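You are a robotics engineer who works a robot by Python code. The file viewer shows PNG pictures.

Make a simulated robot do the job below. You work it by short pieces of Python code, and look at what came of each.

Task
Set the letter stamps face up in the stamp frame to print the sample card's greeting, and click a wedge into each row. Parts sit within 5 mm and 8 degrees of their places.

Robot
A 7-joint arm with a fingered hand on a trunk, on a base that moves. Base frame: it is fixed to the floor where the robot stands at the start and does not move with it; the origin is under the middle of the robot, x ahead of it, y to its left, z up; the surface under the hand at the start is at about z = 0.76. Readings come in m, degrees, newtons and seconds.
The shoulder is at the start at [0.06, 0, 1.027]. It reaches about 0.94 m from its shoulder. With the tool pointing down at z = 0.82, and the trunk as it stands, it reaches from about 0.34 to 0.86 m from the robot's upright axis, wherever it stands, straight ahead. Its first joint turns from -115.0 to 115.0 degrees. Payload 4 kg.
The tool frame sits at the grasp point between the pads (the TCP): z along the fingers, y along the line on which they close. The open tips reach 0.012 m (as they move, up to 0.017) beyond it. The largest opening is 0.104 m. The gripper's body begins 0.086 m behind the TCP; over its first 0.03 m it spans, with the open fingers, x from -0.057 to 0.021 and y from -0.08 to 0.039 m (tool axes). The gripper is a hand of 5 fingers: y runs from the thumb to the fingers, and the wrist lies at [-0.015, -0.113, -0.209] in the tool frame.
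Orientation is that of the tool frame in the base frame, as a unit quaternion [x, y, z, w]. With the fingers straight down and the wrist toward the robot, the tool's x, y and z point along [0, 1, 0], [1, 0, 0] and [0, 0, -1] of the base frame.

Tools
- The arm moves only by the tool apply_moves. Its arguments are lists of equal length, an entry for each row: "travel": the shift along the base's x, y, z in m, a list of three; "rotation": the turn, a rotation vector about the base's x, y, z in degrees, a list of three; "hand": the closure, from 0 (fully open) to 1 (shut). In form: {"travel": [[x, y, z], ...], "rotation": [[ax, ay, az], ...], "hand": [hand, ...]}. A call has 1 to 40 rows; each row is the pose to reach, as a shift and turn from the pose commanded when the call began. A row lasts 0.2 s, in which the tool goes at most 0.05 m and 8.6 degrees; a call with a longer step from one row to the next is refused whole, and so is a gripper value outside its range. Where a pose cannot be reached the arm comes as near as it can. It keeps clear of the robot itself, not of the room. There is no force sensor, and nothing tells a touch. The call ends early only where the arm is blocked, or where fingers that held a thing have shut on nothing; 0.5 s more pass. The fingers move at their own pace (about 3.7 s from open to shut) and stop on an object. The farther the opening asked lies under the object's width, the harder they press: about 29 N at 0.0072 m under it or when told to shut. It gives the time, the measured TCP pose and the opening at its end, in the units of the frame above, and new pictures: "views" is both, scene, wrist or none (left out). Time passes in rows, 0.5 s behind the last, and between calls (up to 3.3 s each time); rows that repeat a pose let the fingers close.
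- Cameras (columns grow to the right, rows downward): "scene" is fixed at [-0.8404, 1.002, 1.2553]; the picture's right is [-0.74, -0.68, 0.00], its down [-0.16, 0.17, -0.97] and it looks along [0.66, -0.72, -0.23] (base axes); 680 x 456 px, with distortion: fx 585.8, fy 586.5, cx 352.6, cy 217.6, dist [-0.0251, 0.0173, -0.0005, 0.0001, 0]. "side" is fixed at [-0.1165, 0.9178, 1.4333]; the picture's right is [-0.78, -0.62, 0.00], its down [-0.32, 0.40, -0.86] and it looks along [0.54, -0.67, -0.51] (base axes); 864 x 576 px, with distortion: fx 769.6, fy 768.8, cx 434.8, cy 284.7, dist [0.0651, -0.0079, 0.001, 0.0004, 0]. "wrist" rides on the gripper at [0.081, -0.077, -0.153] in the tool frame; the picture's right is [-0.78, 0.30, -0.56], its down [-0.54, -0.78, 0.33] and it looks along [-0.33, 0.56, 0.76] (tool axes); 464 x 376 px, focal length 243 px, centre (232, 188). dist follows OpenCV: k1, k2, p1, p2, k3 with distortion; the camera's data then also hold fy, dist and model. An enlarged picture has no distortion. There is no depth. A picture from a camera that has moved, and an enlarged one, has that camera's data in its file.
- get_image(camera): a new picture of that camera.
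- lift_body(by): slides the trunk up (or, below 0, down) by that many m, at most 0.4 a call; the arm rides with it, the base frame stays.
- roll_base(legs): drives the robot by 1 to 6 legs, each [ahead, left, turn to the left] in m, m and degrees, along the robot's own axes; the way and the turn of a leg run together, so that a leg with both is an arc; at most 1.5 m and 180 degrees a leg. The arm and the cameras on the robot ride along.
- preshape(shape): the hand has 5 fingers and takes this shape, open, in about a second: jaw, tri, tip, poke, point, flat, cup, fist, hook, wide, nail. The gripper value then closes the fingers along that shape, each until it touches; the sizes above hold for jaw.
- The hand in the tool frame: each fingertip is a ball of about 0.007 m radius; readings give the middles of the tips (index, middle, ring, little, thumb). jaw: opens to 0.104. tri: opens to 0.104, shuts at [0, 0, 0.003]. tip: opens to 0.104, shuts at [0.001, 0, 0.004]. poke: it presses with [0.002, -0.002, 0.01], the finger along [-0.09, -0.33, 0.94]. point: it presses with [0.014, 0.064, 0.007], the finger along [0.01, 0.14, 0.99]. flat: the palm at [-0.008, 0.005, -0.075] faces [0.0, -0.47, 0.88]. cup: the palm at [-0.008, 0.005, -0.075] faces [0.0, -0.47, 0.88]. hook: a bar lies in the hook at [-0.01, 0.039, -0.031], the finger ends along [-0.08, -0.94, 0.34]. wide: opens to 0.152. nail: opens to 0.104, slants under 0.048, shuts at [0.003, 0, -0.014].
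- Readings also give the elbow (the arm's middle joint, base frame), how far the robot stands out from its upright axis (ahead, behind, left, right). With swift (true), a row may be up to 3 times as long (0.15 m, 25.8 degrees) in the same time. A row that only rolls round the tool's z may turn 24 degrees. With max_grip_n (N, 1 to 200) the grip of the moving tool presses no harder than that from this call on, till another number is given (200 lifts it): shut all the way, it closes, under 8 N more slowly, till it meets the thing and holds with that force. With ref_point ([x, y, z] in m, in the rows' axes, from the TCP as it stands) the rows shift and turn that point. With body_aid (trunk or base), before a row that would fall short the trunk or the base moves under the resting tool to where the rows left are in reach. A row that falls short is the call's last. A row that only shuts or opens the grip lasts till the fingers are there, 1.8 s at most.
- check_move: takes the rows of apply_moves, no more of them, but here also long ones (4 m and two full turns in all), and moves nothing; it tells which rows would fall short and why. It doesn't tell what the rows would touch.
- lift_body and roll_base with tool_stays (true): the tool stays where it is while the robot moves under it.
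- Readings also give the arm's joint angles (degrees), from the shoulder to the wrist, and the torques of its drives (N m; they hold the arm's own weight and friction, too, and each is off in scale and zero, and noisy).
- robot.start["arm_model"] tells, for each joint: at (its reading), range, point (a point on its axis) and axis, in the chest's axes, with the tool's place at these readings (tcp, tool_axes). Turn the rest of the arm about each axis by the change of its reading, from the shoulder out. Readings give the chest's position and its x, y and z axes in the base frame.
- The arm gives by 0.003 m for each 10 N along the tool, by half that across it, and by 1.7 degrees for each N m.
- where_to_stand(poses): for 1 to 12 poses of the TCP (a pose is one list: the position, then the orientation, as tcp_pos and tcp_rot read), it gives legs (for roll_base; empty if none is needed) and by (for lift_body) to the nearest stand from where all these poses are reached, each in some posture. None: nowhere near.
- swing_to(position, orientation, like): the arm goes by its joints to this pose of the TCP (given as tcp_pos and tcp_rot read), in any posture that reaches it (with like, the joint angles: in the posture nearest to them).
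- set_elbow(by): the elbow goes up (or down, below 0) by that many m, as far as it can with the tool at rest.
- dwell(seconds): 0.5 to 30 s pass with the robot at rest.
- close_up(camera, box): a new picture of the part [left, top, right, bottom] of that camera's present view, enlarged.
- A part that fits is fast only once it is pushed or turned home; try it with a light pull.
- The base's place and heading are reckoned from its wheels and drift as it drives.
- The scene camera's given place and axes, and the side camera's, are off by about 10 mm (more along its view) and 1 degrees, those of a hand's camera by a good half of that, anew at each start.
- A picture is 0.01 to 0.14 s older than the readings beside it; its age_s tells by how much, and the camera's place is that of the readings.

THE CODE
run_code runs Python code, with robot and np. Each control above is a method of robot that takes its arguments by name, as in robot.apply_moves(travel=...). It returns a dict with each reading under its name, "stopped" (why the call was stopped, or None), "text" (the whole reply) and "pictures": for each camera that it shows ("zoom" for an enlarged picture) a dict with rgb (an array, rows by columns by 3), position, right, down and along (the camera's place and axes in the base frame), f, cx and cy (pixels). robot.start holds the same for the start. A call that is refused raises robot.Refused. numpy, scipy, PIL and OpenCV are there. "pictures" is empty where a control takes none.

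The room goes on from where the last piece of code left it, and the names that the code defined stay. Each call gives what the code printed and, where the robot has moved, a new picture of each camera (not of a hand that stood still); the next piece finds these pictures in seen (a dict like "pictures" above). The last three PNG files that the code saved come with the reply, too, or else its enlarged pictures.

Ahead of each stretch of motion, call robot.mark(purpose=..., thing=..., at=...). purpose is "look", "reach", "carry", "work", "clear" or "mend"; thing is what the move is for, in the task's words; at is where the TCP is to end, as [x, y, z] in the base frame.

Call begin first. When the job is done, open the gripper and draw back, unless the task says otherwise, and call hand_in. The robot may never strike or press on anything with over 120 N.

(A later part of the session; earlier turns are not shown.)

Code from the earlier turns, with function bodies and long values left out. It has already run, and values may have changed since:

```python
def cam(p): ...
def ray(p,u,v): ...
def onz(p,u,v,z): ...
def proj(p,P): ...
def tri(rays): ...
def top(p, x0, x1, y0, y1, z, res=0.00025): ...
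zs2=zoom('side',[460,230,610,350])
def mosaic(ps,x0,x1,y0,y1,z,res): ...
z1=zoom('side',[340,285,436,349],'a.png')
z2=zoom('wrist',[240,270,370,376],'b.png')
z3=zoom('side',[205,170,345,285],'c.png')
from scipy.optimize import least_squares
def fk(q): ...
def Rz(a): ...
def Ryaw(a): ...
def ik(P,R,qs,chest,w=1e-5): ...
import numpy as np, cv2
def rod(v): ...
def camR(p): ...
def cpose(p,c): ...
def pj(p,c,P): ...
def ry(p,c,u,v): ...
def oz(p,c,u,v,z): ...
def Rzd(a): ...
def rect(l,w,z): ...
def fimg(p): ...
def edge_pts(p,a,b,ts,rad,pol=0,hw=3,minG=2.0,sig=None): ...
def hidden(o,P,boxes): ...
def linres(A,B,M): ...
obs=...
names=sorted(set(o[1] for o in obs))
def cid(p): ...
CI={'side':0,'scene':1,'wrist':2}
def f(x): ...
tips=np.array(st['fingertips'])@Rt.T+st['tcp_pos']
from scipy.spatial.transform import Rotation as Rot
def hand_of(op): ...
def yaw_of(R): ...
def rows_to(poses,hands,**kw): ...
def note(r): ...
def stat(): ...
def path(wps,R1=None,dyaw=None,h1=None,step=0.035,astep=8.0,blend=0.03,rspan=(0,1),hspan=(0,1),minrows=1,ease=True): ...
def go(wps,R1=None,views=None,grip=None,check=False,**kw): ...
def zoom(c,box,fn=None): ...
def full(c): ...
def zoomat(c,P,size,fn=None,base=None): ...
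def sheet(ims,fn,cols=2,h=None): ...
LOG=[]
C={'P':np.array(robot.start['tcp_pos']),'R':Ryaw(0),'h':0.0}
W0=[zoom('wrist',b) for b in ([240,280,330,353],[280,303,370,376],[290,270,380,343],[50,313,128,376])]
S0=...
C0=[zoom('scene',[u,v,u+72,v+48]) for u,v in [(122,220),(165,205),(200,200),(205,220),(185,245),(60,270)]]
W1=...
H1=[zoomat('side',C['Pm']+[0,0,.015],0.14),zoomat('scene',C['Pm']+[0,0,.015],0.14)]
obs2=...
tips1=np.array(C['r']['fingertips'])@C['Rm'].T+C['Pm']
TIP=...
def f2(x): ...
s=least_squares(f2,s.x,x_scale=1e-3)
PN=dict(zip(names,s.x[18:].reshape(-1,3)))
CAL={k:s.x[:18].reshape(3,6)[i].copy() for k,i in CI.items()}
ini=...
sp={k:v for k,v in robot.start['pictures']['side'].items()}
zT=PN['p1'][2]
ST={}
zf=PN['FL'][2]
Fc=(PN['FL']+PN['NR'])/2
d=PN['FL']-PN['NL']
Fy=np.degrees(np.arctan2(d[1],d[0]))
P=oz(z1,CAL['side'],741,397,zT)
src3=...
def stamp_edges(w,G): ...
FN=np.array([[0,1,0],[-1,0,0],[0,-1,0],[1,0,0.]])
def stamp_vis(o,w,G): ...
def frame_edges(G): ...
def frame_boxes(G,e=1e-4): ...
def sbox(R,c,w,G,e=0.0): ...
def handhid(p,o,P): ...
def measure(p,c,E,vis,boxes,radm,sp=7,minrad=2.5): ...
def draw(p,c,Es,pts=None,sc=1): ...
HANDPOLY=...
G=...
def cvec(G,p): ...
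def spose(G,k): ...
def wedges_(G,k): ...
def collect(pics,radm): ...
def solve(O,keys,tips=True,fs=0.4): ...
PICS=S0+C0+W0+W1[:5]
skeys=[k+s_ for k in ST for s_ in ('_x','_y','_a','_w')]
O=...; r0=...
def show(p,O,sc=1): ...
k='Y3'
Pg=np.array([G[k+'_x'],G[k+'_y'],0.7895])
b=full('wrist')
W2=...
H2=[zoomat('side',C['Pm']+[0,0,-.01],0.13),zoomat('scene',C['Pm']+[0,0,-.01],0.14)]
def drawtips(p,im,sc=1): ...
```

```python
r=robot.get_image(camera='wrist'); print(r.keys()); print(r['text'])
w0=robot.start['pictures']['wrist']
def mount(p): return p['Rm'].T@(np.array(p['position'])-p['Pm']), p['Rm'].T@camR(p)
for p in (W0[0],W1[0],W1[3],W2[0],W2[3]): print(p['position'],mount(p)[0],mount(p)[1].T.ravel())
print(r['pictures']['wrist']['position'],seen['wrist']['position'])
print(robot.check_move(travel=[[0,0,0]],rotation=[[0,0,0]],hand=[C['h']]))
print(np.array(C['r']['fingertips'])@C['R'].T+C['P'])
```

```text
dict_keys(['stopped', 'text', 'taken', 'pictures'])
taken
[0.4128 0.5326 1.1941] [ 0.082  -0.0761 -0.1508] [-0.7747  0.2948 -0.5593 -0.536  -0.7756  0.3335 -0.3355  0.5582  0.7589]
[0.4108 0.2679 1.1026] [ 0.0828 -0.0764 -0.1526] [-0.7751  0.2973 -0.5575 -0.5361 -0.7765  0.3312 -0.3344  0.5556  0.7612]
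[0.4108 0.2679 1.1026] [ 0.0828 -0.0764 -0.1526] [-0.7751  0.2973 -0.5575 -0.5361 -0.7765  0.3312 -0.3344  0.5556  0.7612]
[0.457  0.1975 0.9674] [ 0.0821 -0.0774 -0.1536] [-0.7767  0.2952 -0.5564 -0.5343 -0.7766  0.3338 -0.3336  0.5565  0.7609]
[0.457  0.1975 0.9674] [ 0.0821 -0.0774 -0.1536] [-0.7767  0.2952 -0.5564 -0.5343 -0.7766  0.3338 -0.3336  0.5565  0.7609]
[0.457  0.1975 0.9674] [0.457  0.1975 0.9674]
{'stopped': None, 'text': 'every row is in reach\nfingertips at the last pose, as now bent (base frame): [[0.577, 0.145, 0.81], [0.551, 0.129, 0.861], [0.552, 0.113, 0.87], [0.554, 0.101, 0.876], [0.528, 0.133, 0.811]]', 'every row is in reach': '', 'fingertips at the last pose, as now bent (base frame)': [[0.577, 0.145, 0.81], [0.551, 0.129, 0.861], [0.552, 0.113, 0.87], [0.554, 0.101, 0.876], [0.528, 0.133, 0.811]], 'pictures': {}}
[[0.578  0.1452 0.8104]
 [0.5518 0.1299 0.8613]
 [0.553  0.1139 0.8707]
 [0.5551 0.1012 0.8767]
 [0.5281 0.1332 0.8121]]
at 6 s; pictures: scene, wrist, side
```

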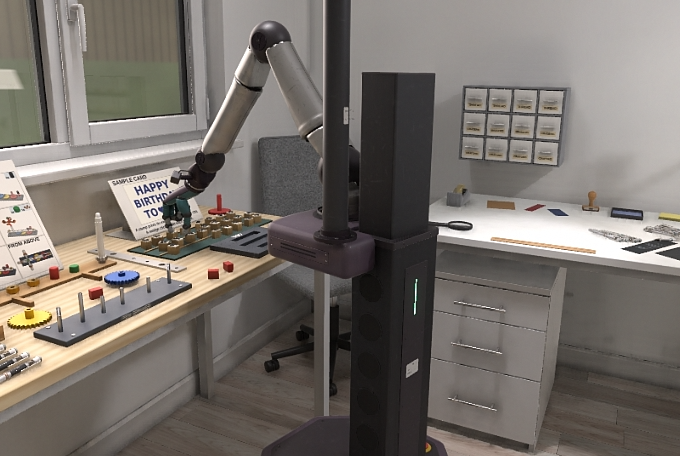

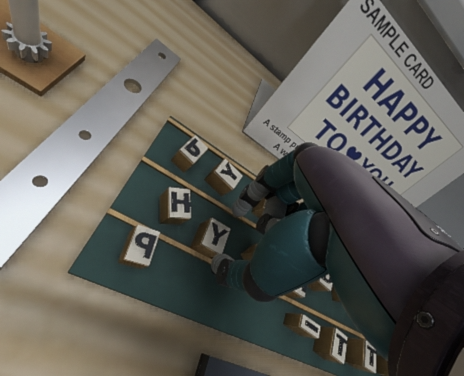

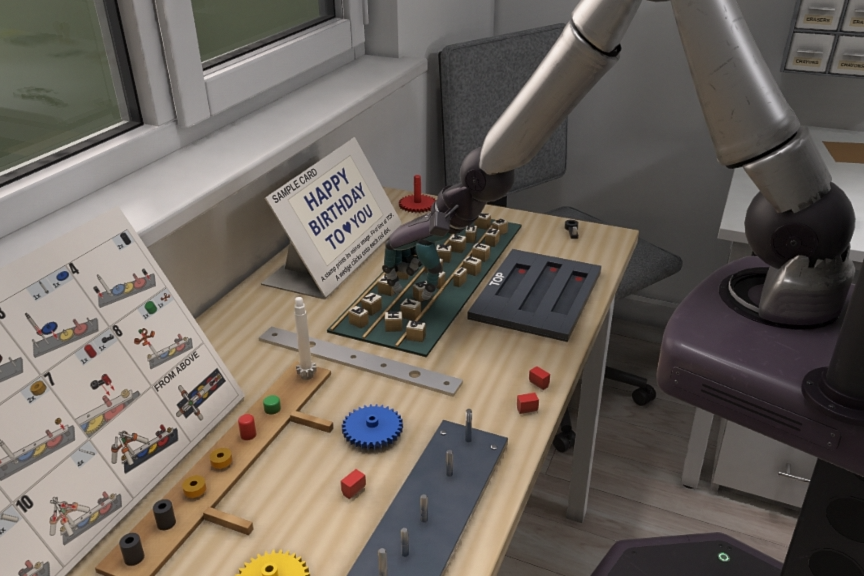

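```python
src4='''
def lsq(fun,x0,sc,pri=None,iters=8,fs=0.5,npri=0):
    x=np.array(x0,float)
    for it in range(iters):
        r=fun(x); J=np.array([(fun(x+np.eye(len(x))[j]*sc[j]*1e-3)-r)/1e-3 for j in range(len(x))]).T
        w=1/(1+(r/(fs*(6 if it<2 else 2.5 if it<4 else 1)))**2)
        if npri: w[-npri:]=1
        A=J.T@(J*w[:,None])+1e-6*np.eye(len(x)); x=x-np.linalg.solve(A,J.T@(w*r))*sc
    return x,fun(x),np.sqrt(np.diag(np.linalg.inv(A)))*sc
def obj_edges(k):
    if k=='F': return frame_edges(G)
    R,c=POSE[k]; return local_edges(k)@R.T+c
def local_edges(k): return stamp_edges(G[k+'_w'],G)
def local_vis(k,o): return stamp_vis(o,G[k+'_w'],G)
def obox(k,e=.0007): return sbox(*POSE[k],G[k+'_w'],G,e)
def obs_of(p,c,ks,radm,extra=()):
    o=cpose(p,c)[1]; bx={k:obox(k) for k in POSE}; O=[]
    for k in ks:
        if k=='F': i,M=measure(p,c,obj_edges(k),[(j,0) for j in FE],frame_boxes(G)+list(bx.values())+list(extra),radm,sp=10)
        else:
            R,t=POSE[k]; i,M=measure(p,c,obj_edges(k),local_vis(k,(o-t)@R),[b for j,b in bx.items() if j!=k]+frame_boxes(G,-3e-4)+list(extra),radm)
        if len(i)>3: O.append((p,k,i,M))
    return O
def locate(pics,ks=None,rads=(.002,.001,.0005)):
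    """true pose of the wrist camera from known things"""
    c=CAL['wrist'].copy(); ks=ks or ['F']+[k for k in POSE if k!=C.get('held')]; E={k:obj_edges(k) for k in ks}
    for radm in rads:
        O=sum([obs_of(p,c,ks,radm) for p in pics],[])
        def f(x):
            r=[]
            for p,k,i,M in O: UV=pj(p,x,E[k]); r.append(linres(UV[i,0],UV[i,1],M))
            return np.concatenate(r+[(x-CAL['wrist'])/np.array([.001]*3+[.003]*3)])
        c,r,sd=lsq(f,c,np.full(6,1e-3),npri=6)
    for p in pics: p['c']=c
    return cpose(pics[0],c),len(r),np.median(np.abs(r))
'''
open('loc.py','w').write(src4); exec(src4)
FE=[0,1,2,3,4,5,6,7,12,13,14,15,20,21,22,23]
POSE={k:spose(G,k) for k in ST}
HANDPOLY=np.array([[464,180],[310,135],[270,150],[228,205],[236,222],[252,215],[245,256],[222,248],[205,255],[208,285],[270,310],[325,285],[400,376],[464,376]],np.float32)
for p in W1: p['mask']=np.array([[464,180],[310,135],[270,150],[230,195],[240,215],[252,215],[245,260],[225,268],[200,265],[198,295],[270,315],[325,285],[400,376],[464,376]],np.float32)
W2+=[zoom('wrist',[160,125,250,198]),zoom('wrist',[100,205,190,278]),zoom('wrist',[290,303,380,376])]
for pics,n in ((W0,0),(W1[:5],2),(W2,3)):
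    (R,t),m,e=locate(pics); Pc,Rc,rd=LOG[n]
    print(m,round(e,2),'vs cmd',Rc.T@(t-Pc),(Rc.T@R).T.ravel()); Rm=Rot.from_quat(rd['tcp_rot']).as_matrix(); print('   vs read',Rm.T@(t-rd['tcp_pos']),(Rm.T@R).T.ravel(), pics[0]['c'])
```

```text
581 0.25 vs cmd [ 0.0825 -0.0772 -0.1578] [-0.7807  0.297  -0.5499 -0.5307 -0.7796  0.3325 -0.33    0.5514  0.7662]
   vs read [ 0.0828 -0.0774 -0.1575] [-0.7799  0.2962 -0.5514 -0.5312 -0.7791  0.3328 -0.331   0.5525  0.765 ] [ 0.0028 -0.0017 -0.0061 -0.0041 -0.0085  0.0044]
1051 0.15 vs cmd [ 0.0825 -0.0777 -0.1593] [-0.7809  0.2987 -0.5486 -0.5307 -0.7804  0.3305 -0.3294  0.5493  0.768 ]
   vs read [ 0.0829 -0.0781 -0.1593] [-0.7807  0.2975 -0.5496 -0.5311 -0.7793  0.3326 -0.3294  0.5515  0.7664] [ 0.0032 -0.001  -0.0061 -0.0022 -0.008   0.0055]
1319 0.18 vs cmd [ 0.081  -0.0802 -0.1592] [-0.7824  0.2938 -0.5491 -0.5286 -0.7795  0.3361 -0.3293  0.5531  0.7652]
   vs read [ 0.083  -0.0783 -0.1599] [-0.7812  0.2963 -0.5495 -0.5305 -0.779   0.3342 -0.3291  0.5526  0.7657] [ 0.0025 -0.0019 -0.0056 -0.0022 -0.0073  0.0038]
at 6 s; pictures: 078_zoom.png, 079_zoom.png, 080_zoom.png
```

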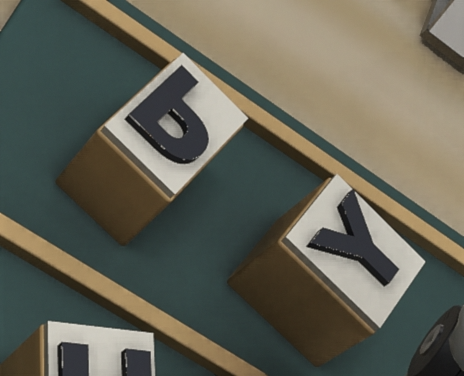

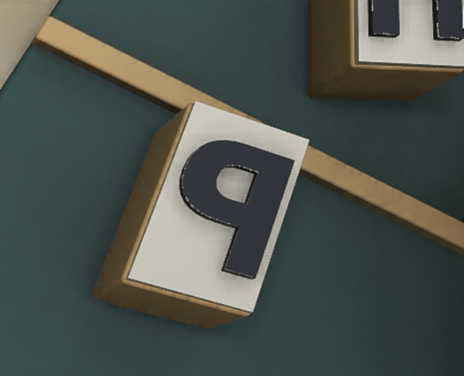

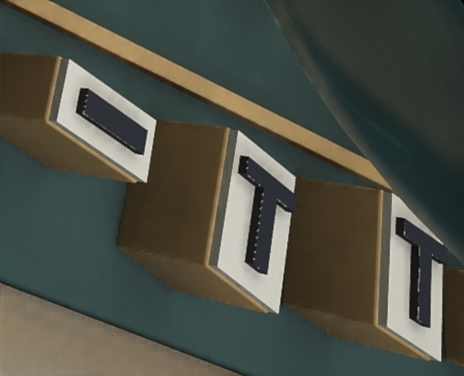

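```python
MT=np.array([0.0829,-0.0782,-0.1596]); M_=np.array([-0.781,0.297,-0.5495,-0.5308,-0.7791,0.3334,-0.3292,0.552,0.766]).reshape(3,3).T; U,_,V=np.linalg.svd(M_); MR=U@V
def tool_from(Rt): R,t=Rt; Rr=R@MR.T; return t-Rr@MT,Rr
print(tool_from(cpose(W2[0],W2[0]['c']))[0])
go([Pg-(C['Pm']-C['P'])],step=.015,minrows=2); stat(); print('goal err',(C['Pm']-Pg)*1e3,C['r']['fingertips'])
def wpics(): return [zoom('wrist',b) for b in ([180,195,280,276],[90,150,230,263],[230,263,370,376],[100,263,240,376],[130,70,270,183])]
W3=wpics(); Rt,m,e=locate(W3); Pv,Rv=tool_from(Rt); print('vision err',(Pv-Pg)*1e3,yaw_of(Rv),m,e)
H3=[zoomat('side',C['Pm']+[0,0,-.005],0.10),zoomat('scene',C['Pm']+[0,0,-.005],0.12)]
sheet([W3[0]]+H3,'a.png',3,h=456)
```

```text
[0.5523 0.1374 0.8142]
t 7.3 P [0.5534 0.1416 0.7908] err mm [-1.4 -0.3  0.6] yaw 14.22 rot err [ 0.09 -0.07 -0.11] open 0.0339 q [-12.7, 38.7, 1.9, 110.6, 7.1, -6.6, -7.8] chest z 1.0265
goal err [-0.2231  2.0328  1.3   ] [[-0.0006, 0.025, 0.0041], [-0.0089, -0.0042, -0.0468], [-0.0247, -0.007, -0.0562], [-0.0375, -0.0081, -0.0622], [0.0001, -0.0263, 0.0024]]
vision err [-0.0295  1.6168  0.4452] 14.186286459581966 654 0.17434392640871543
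at 7 s; pictures: scene, wrist, side, a.png
```

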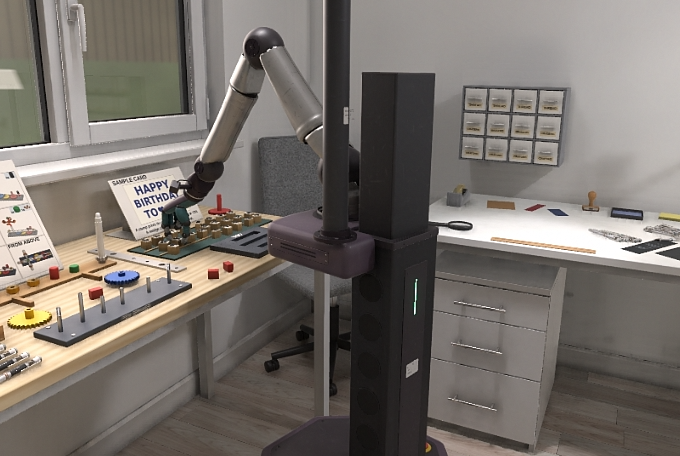

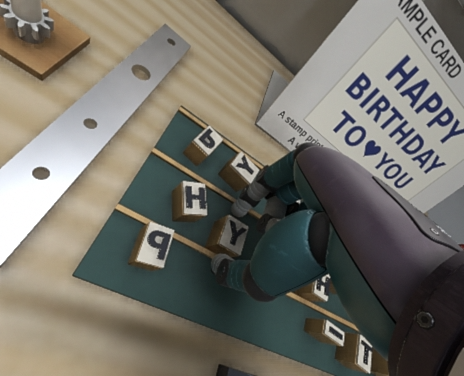

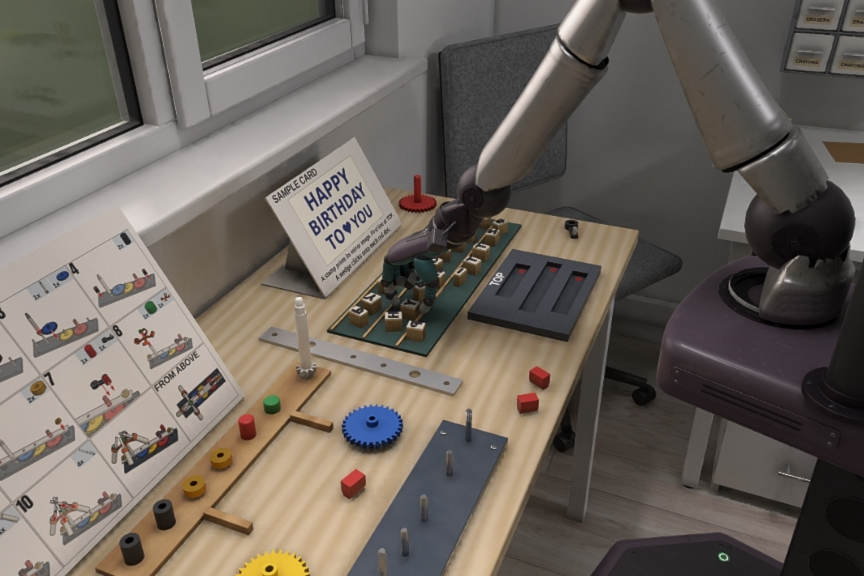

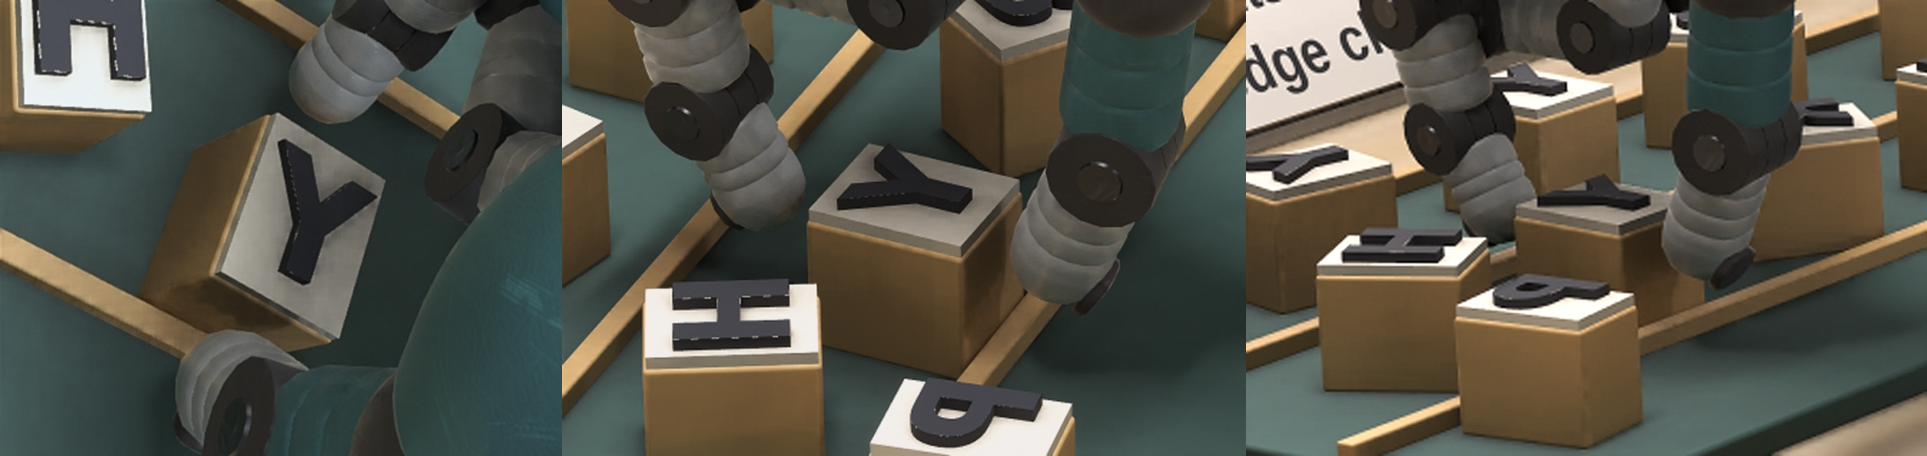

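```python
src5='''
def fit_obj(k,pics,rads=(.0015,.0008,.0004),flat=False,extra=(),pr=(.003,.1)):
    """pose of thing k from pictures whose cameras are known"""
    R0_,t0=POSE[k]; L=local_edges(k); ctr=np.array([0,0,.018]); x=np.zeros(6)
    def pose(x): R=rod(x[3:])@R0_; return R,t0+x[:3]+R0_@ctr-R@ctr
    ps=np.array([pr[0]]*3+[pr[1]]*3)
    if flat: ps[2]=1e-6; ps[3:5]=1e-5
    for radm in rads:
        O=sum([obs_of(p,p.get('c',CAL[p['cam']]),[k],radm,extra) for p in pics],[])
        def f(x):
            R,t=pose(x); E=L@R.T+t; r=[]
            for p,_,i,M in O: UV=pj(p,p.get('c',CAL[p['cam']]),E); r.append(linres(UV[i,0],UV[i,1],M))
            return np.concatenate(r+[x/ps])
        x,r,sd=lsq(f,x,np.array([1e-3]*3+[1e-2]*3),npri=6); POSE[k]=pose(x)
    return len(r)-6,float(np.median(np.abs(r))),float(np.mean(np.abs(r)<1))
def finger_boxes(P,R):
    tp=np.array(C['r']['fingertips']); out=[]
    for j,s_,r in ((0,1,.0062),(4,-1,.007)):
        for a in (0,.008,.016,.026,.036): out.append((R,P+R@(tp[j]+[0,s_*min(a,.02)*.5,-a]),np.full(3,r+.0008*(a>.01))))
    return out
def desc(k,Rr=None,tr=None):
    R,t=POSE[k]
    if Rr is not None: R,t=Rr.T@R,Rr.T@(t-tr)
    return 'pos mm %s yaw %.2f lean(x,y) %s'%(np.round(t*1e3,2),np.degrees(np.arctan2(R[1,0],R[0,0])),np.round(np.degrees(R[:2,2]),2))
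def ov(p,ks,sc=1):
    c=p.get('c',CAL[p['cam']]); o=cpose(p,c)[1]; Es=[]
    for k in ks:
        if k=='F': Es.append(obj_edges(k)[FE])
        else: R,t=POSE[k]; Es.append(obj_edges(k)[[i for i,_ in local_vis(k,(o-t)@R)]])
    return draw(p,c,Es,None,sc)
'''
open('fit.py','w').write(src5); exec(src5)
P=C['P']+[0.0003,-0.0012,-0.0008]
rows_to([(P,C['R']),(P,C['R'])],[C['h'],1.0],max_grip_n=12); stat(); print(C['r']['fingertips'])
C['held']='Y3'
HANDPOLY=np.array([[464,180],[310,135],[270,150],[229,208],[232,219],[243,221],[252,212],[255,240],[246,259],[226,250],[212,252],[210,280],[270,310],[325,285],[400,376],[464,376]],np.float32)
W4=wpics(); Rt,m,e=locate(W4); Pv,Rv=tool_from(Rt); print('vision err',(Pv-Pg)*1e3,yaw_of(Rv),m,e)
H4=[zoomat('side',C['Pm']+[0,0,-.005],0.10),zoomat('scene',C['Pm']+[0,0,-.005],0.12)]
print(desc('Y3')); print(fit_obj('Y3',[W4[0]]+H4,extra=finger_boxes(Pv,Rv))); print(desc('Y3'))
sheet([ov(p,['Y3']) for p in [W4[0]]+H4],'a.png',3,h=456)
```

```text
t 9.1 P [0.5544 0.1403 0.7876] err mm [-0.7 -0.4 -1.8] yaw 14.22 rot err [ 0.09 -0.07 -0.11] open 0.0235 q [-12.2, 38.9, 2.1, 110.5, 6.9, -6.7, -7.8] chest z 1.0265
[[0.0015, 0.0158, 0.0038], [-0.0088, -0.0043, -0.0544], [-0.0241, -0.0068, -0.062], [-0.0362, -0.0068, -0.0678], [0.0002, -0.0197, 0.0028]]
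vision err [ 0.7851 -0.2539 -1.0215] 14.167666724191443 521 0.20970766664564722
pos mm [553.62 139.57 767.44] yaw 14.33 lean(x,y) [0. 0.]
(209, 0.1771943978812498, 0.9302325581395349)
pos mm [553.27 139.51 767.44] yaw 15.50 lean(x,y) [0.35 0.07]
at 9 s; pictures: scene, wrist, side, a.png
```

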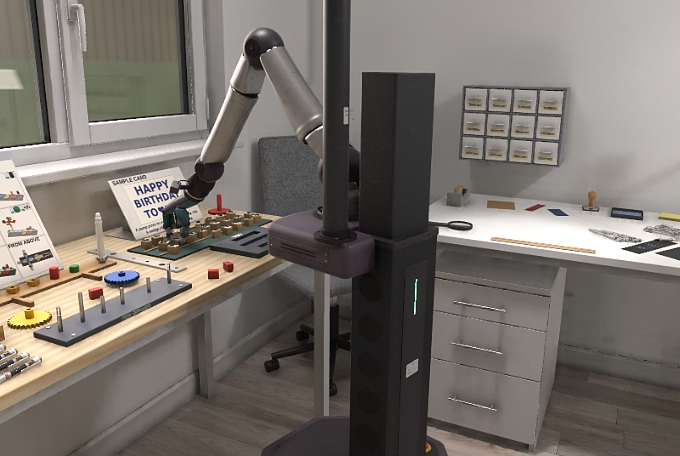

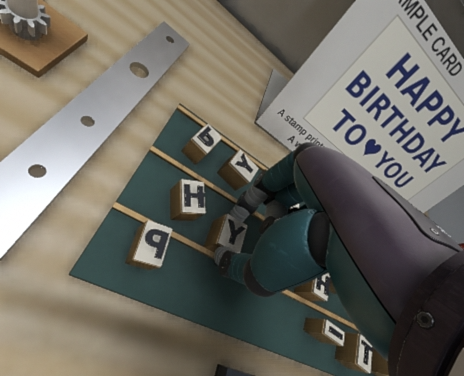

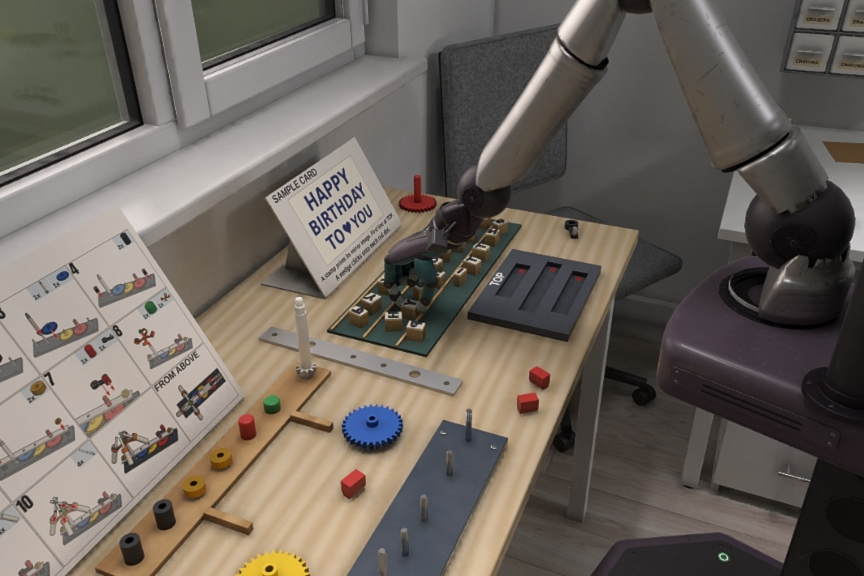

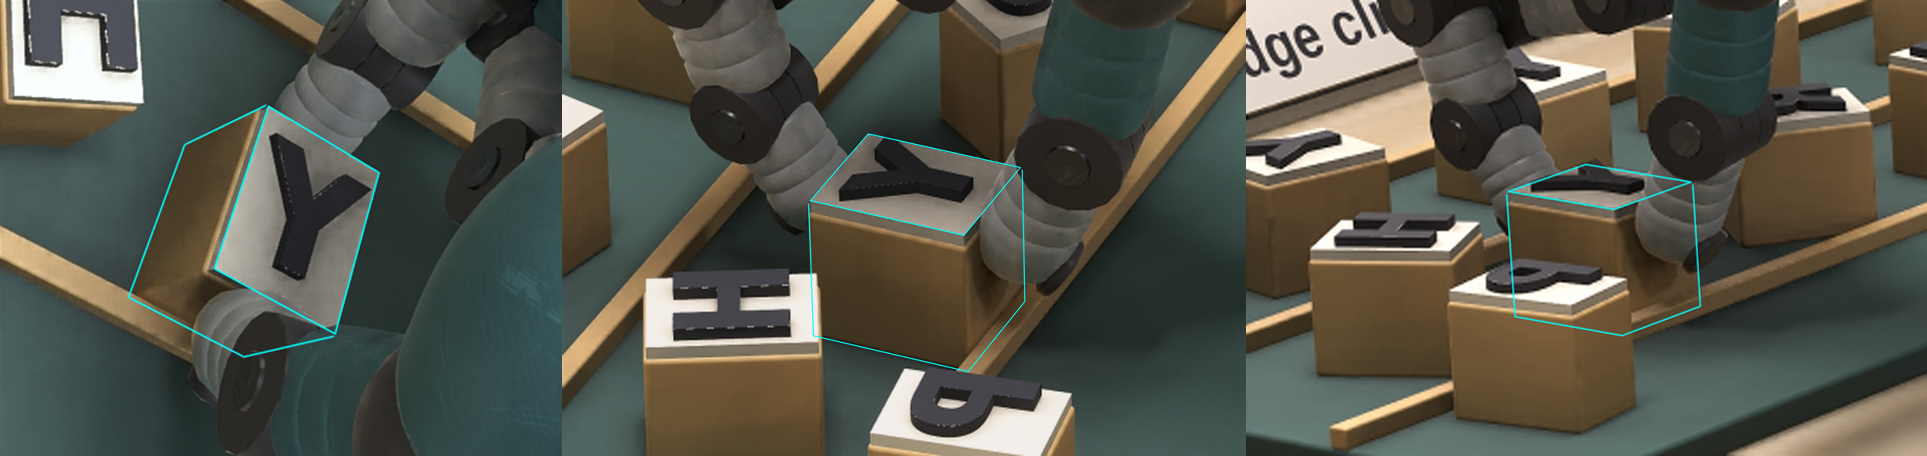

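```python
src6='''
ROWS=[['Y3','P2','P1','A2','H1'],['Y2','A1','D','H2','T1','R','I','B'],['U','O1','Y1','He','O2','T2']]
def FR(): return Rzd(G['Fy']),np.array([G['Fx'],G['Fyy'],G['zt']+G['hb']])
def wid(k): return G[k+'_w']+.0004
def urow(i): return G['u0']-i*G['pitch']
def inframe(k): RF,tF=FR(); R,t=POSE[k]; return RF.T@R,RF.T@(t-tF)
def set_inhand(k): R,t=POSE[k]; C['ih']=(C['Rv'].T@R,C['Rv'].T@(t-C['Pv']))
def tool_for(u,w,z,R=np.eye(3)):
    RF,tF=FR(); Rs=RF@R; ts=tF+RF@[u,w,z]; Rh,th=C['ih']; Rt=Rs@Rh.T; return ts-Rt@th,Rt
def look(k=None,rads=(.002,.001,.0005,.0004),static=True,quiet=False,cams=('side','scene')):
    W=wpics(); Rt,m,e=locate(W); C['Pv'],C['Rv']=tool_from(Rt); C['W']=W; C['H']=[]
    ERR.append((C['P'].copy(),C['Pv'].copy(),C['Pm'].copy(),C['R'].copy(),C['Rv'].copy(),C['r']['joint angles']))
    if not quiet: print(' tool vis-cmd',np.round((C['Pv']-C['P'])*1e3,2),'vis-read',np.round((C['Pv']-C['Pm'])*1e3,2),'rot',np.round(Rot.from_matrix(C['Rv']@C['R'].T).as_rotvec(degrees=True),2),m,round(e,2))
    if k:
        Rh,th=C['ih']; POSE[k]=(C['Rv']@Rh,C['Pv']+C['Rv']@th)
        C['H']=[zoomat(c,POSE[k][1]+[0,0,.015],.11 if c=='side' else .13) for c in cams] if static else []
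        q=fit_obj(k,[W[0]]+C['H'],rads=rads,extra=finger_boxes(C['Pv'],C['Rv'])); set_inhand(k); C['q']=q
        if not quiet: print(' fit',np.round(q,2),'in frame',desc(k,*FR()),'| in hand',np.round(C['ih'][1]*1e3,2),'turned',np.round(Rot.from_matrix(C['ih'][0]@Rh.T).as_rotvec(degrees=True),1))
def pic(k,fn='a.png'): sheet([ov(p,[k,'F']) for p in [C['W'][0]]+C['H']],fn,3,h=456)
'''
open('job.py','w').write(src6); exec(src6); ERR=[]
C['Pv'],C['Rv']=Pv,Rv; set_inhand('Y3'); k='Y3'
w_t=G['wl0']-wid(k)/2-.0002
Ph,Rh=tool_for(urow(0),w_t-.003,.010+.004)
robot.mark(purpose='carry',thing='letter stamp Y',at=[float(v) for v in tool_for(urow(0),w_t,0)[0]])
go([C['P']+[0,0,.05],[Ph[0],Ph[1],C['P'][2]+.05],Ph],Rh,rspan=(.03,-.02),blend=.02); stat(); look(k); pic(k); print(urow(0),w_t)
```

```text
t 11.3 P [ 0.4696 -0.0032  0.8002] err mm [ 0.2 -1.5 -1. ] yaw 14.22 rot err [ 0.    0.32 -0.16] open 0.0227 q [33.8, 32.4, 28.1, 128.2, -11.0, -11.3, -16.8] chest z 1.0275
 tool vis-cmd [ 0.62 -1.77 -0.4 ] vis-read [ 0.4  -0.26  0.55] rot [ 0.13  0.39 -0.04] 603 0.32
 fit [275.     0.64   0.63] in frame pos mm [45.54 34.79 13.24] yaw -0.70 lean(x,y) [-0.14 -0.46] | in hand [ 0.6  -0.65 21.41] turned [-0.5  0.2  0.7]
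0.045079376444296326 0.039430747589624754
at 11 s; pictures: scene, wrist, side, a.png
```

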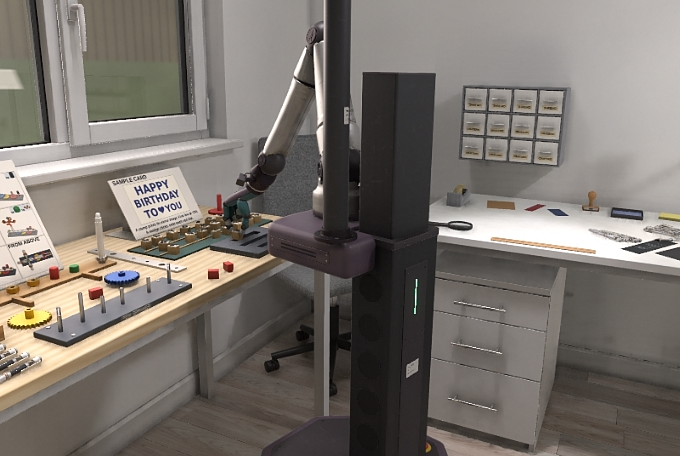

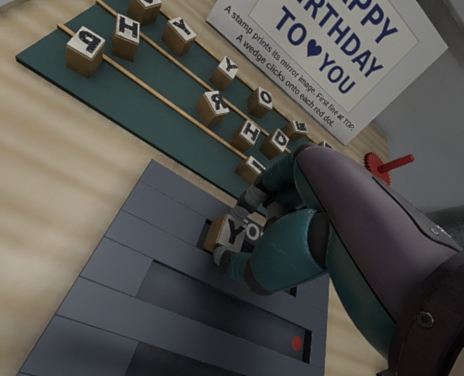

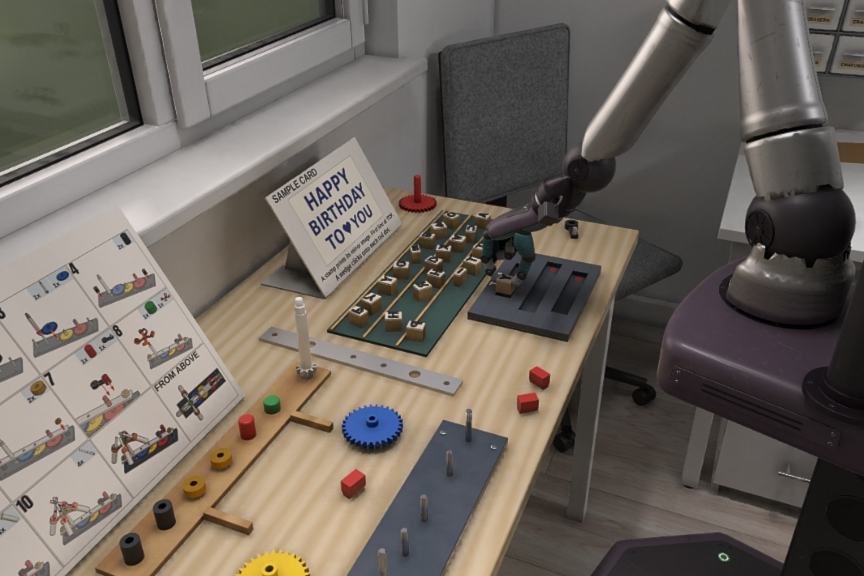

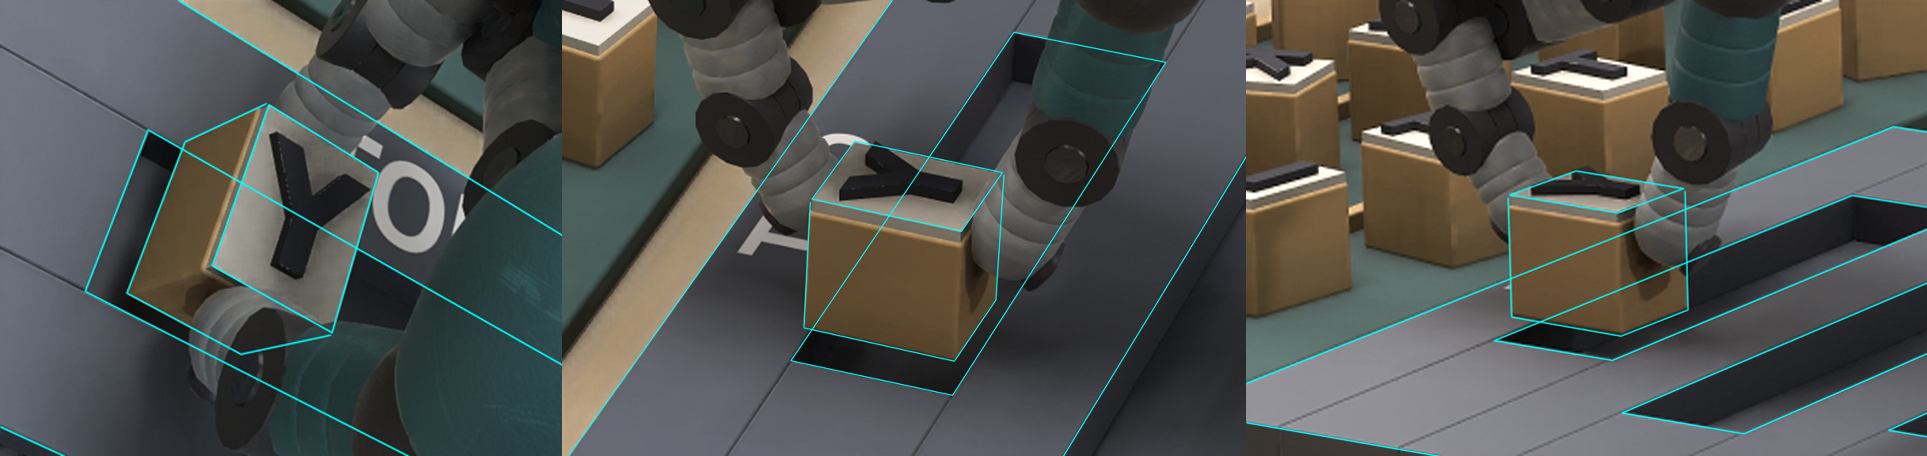

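```python
import time
for i in range(2):
    t=time.time(); look(k); print(time.time()-t)
print(fit_obj(k,C['H'],extra=finger_boxes(C['Pv'],C['Rv'])),desc(k,*FR()))
print(fit_obj(k,C['W'][:1],extra=finger_boxes(C['Pv'],C['Rv'])),desc(k,*FR()))
pic(k)
```

```text
tool vis-cmd [ 0.63 -1.77 -0.4 ] vis-read [ 0.4  -0.27  0.55] rot [ 0.13  0.38 -0.05] 597 0.31
 fit [272.     0.47   0.78] in frame pos mm [45.54 34.79 13.23] yaw -0.75 lean(x,y) [-0.18 -0.44] | in hand [ 0.6  -0.65 21.42] turned [-0. -0.  0.]
4.319843053817749
 tool vis-cmd [ 0.62 -1.77 -0.4 ] vis-read [ 0.4  -0.26  0.56] rot [ 0.13  0.39 -0.04] 597 0.31
 fit [272.     0.47   0.78] in frame pos mm [45.54 34.79 13.23] yaw -0.75 lean(x,y) [-0.18 -0.44] | in hand [ 0.59 -0.65 21.42] turned [ 0. -0.  0.]
3.2859947681427
(195, 0.6397656161397842, 0.6467661691542289) pos mm [45.35 35.02 13.54] yaw -1.13 lean(x,y) [0.11 0.09]
(78, 0.06418197503375911, 0.9880952380952381) pos mm [45.31 34.9  13.42] yaw -0.60 lean(x,y) [ 0.15 -0.6 ]
at 11 s; pictures: a.png
```

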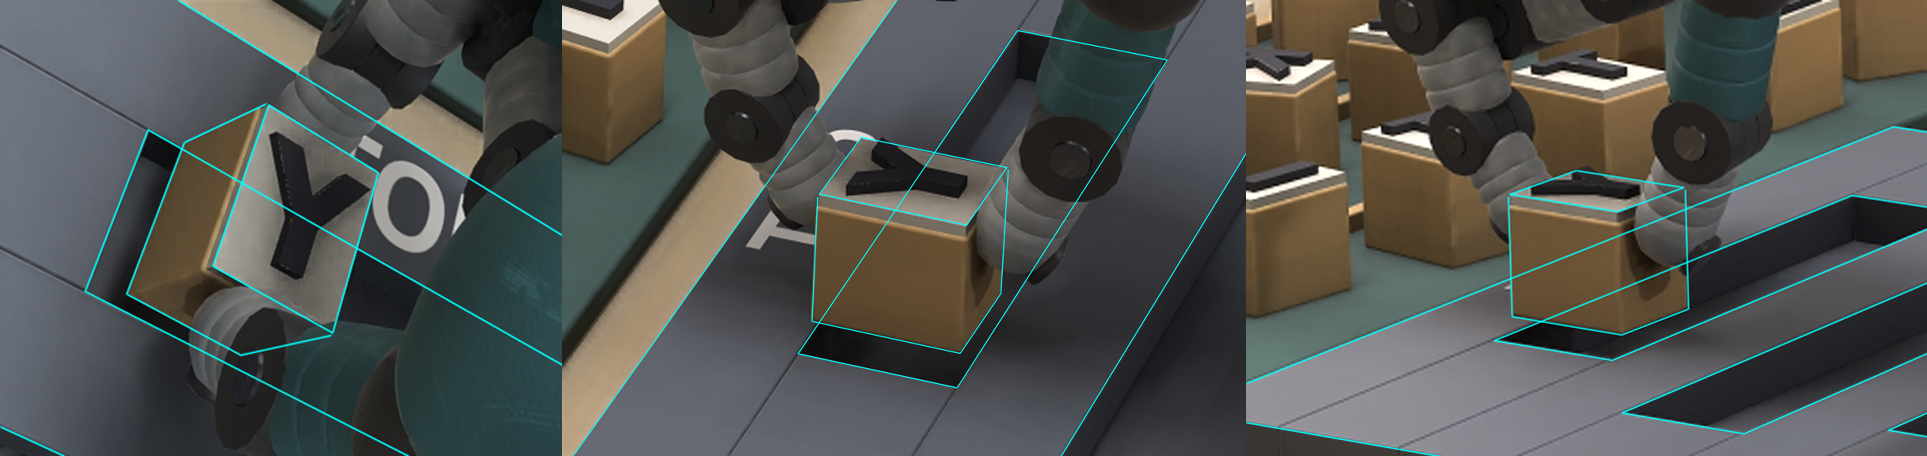

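```python
def cmd_for(u,w,z,R=np.eye(3)):
    P,Rt=tool_for(u,w,z,R); return C['P']+P-C['Pv'],Rt@C['Rv'].T@C['R']
rows_to([cmd_for(urow(0),w_t-.003,z) for z in (.012,.009,.006)],[1,1,1]); stat(); look(k); pic(k)
```

```text
t 12.4 P [ 0.4685 -0.0014  0.7939] err mm [-0.  -1.3 -0. ] yaw 14.95 rot err [ 0.01  0.04 -0.18] open 0.0227 q [32.5, 33.4, 26.9, 128.4, -11.1, -12.7, -17.6] chest z 1.0275
 tool vis-cmd [ 0.43 -1.28  0.22] vis-read [0.44 0.07 0.26] rot [ 0.08  0.12 -0.02] 562 0.25
 fit [197.     0.1    0.95] in frame pos mm [45.06 36.92  6.67] yaw 0.14 lean(x,y) [-0.18  0.02] | in hand [ 0.61 -0.71 21.37] turned [ 0.1  0.1 -0.1]
at 12 s; pictures: scene, wrist, side, a.png
```

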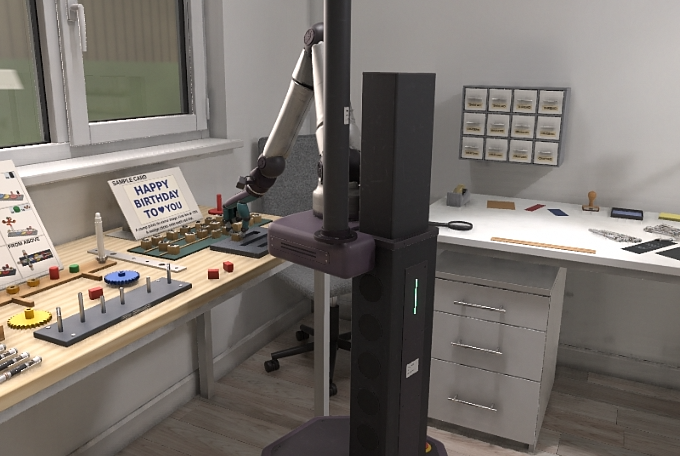

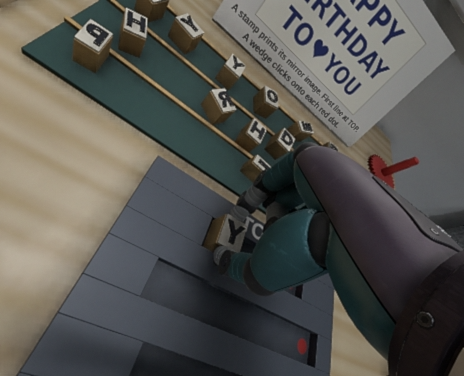

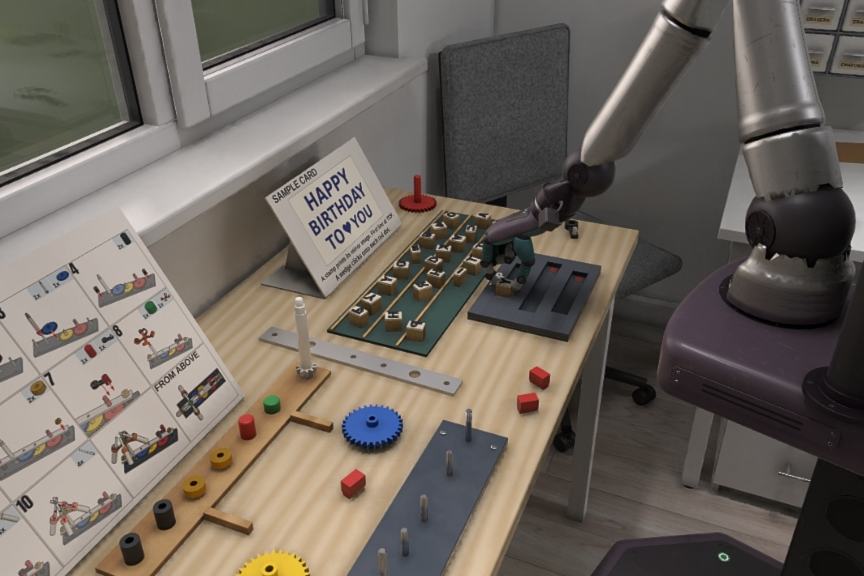

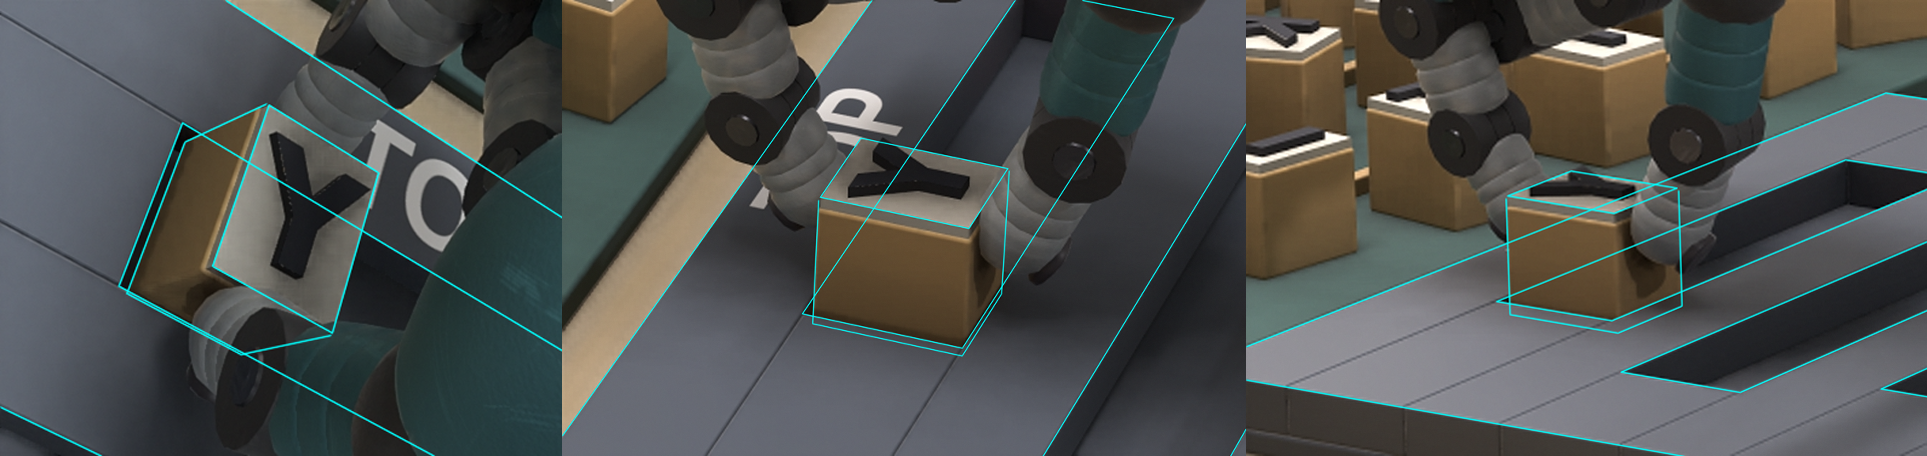

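```python
rows_to([cmd_for(urow(0),w_t-.0015,.003),cmd_for(urow(0),w_t,.0006)],[1,1]); stat(); look(k); pic(k)
robot.mark(purpose='clear',thing='letter stamp Y',at=[float(v) for v in C['P']+[0,0,.03]])
rows_to([(C['P'],C['R'])],[hand_of(.035)]); stat(); print(C['r']['fingertips']); look(k); pic(k,'b.png')
```

```text
t 13.6 P [0.4665 0.0014 0.7889] err mm [-1.4 -1.   1. ] yaw 14.95 rot err [ 0.04 -0.14 -0.04] open 0.0227 q [31.1, 34.3, 25.8, 128.6, -10.5, -14.1, -18.0] chest z 1.0275
 tool vis-cmd [-0.31 -1.32  0.27] vis-read [ 1.11 -0.34 -0.77] rot [ 0.12 -0.02  0.11] 502 0.33
 fit [161.     0.16   0.92] in frame pos mm [44.64 39.16  0.53] yaw 0.03 lean(x,y) [-0.34  0.87] | in hand [ 0.18 -0.47 21.48] turned [-0.2 -0.9  0.1]
t 15.1 P [0.4663 0.0017 0.7889] err mm [-1.6 -0.7  1. ] yaw 14.95 rot err [-0.05 -0.07 -0.04] open 0.0363 q [31.1, 34.3, 25.8, 128.6, -10.5, -14.0, -18.0] chest z 1.0275
[[0.0002, 0.0249, 0.004], [-0.0088, -0.0039, -0.0473], [-0.0251, -0.0072, -0.0568], [-0.0366, -0.0084, -0.0621], [0.0004, -0.0255, 0.0027]]
 tool vis-cmd [-0.47 -0.82  0.17] vis-read [ 1.15 -0.14 -0.87] rot [ 0.03 -0.07  0.06] 473 0.22
 fit [212.     0.12   0.92] in frame pos mm [44.51 39.38  0.3 ] yaw -0.34 lean(x,y) [-0.03 -0.01] | in hand [-0.1  -0.59 21.62] turned [0.3 1.  0.3]
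at 15 s; pictures: scene, wrist, side, a.png, b.png
```

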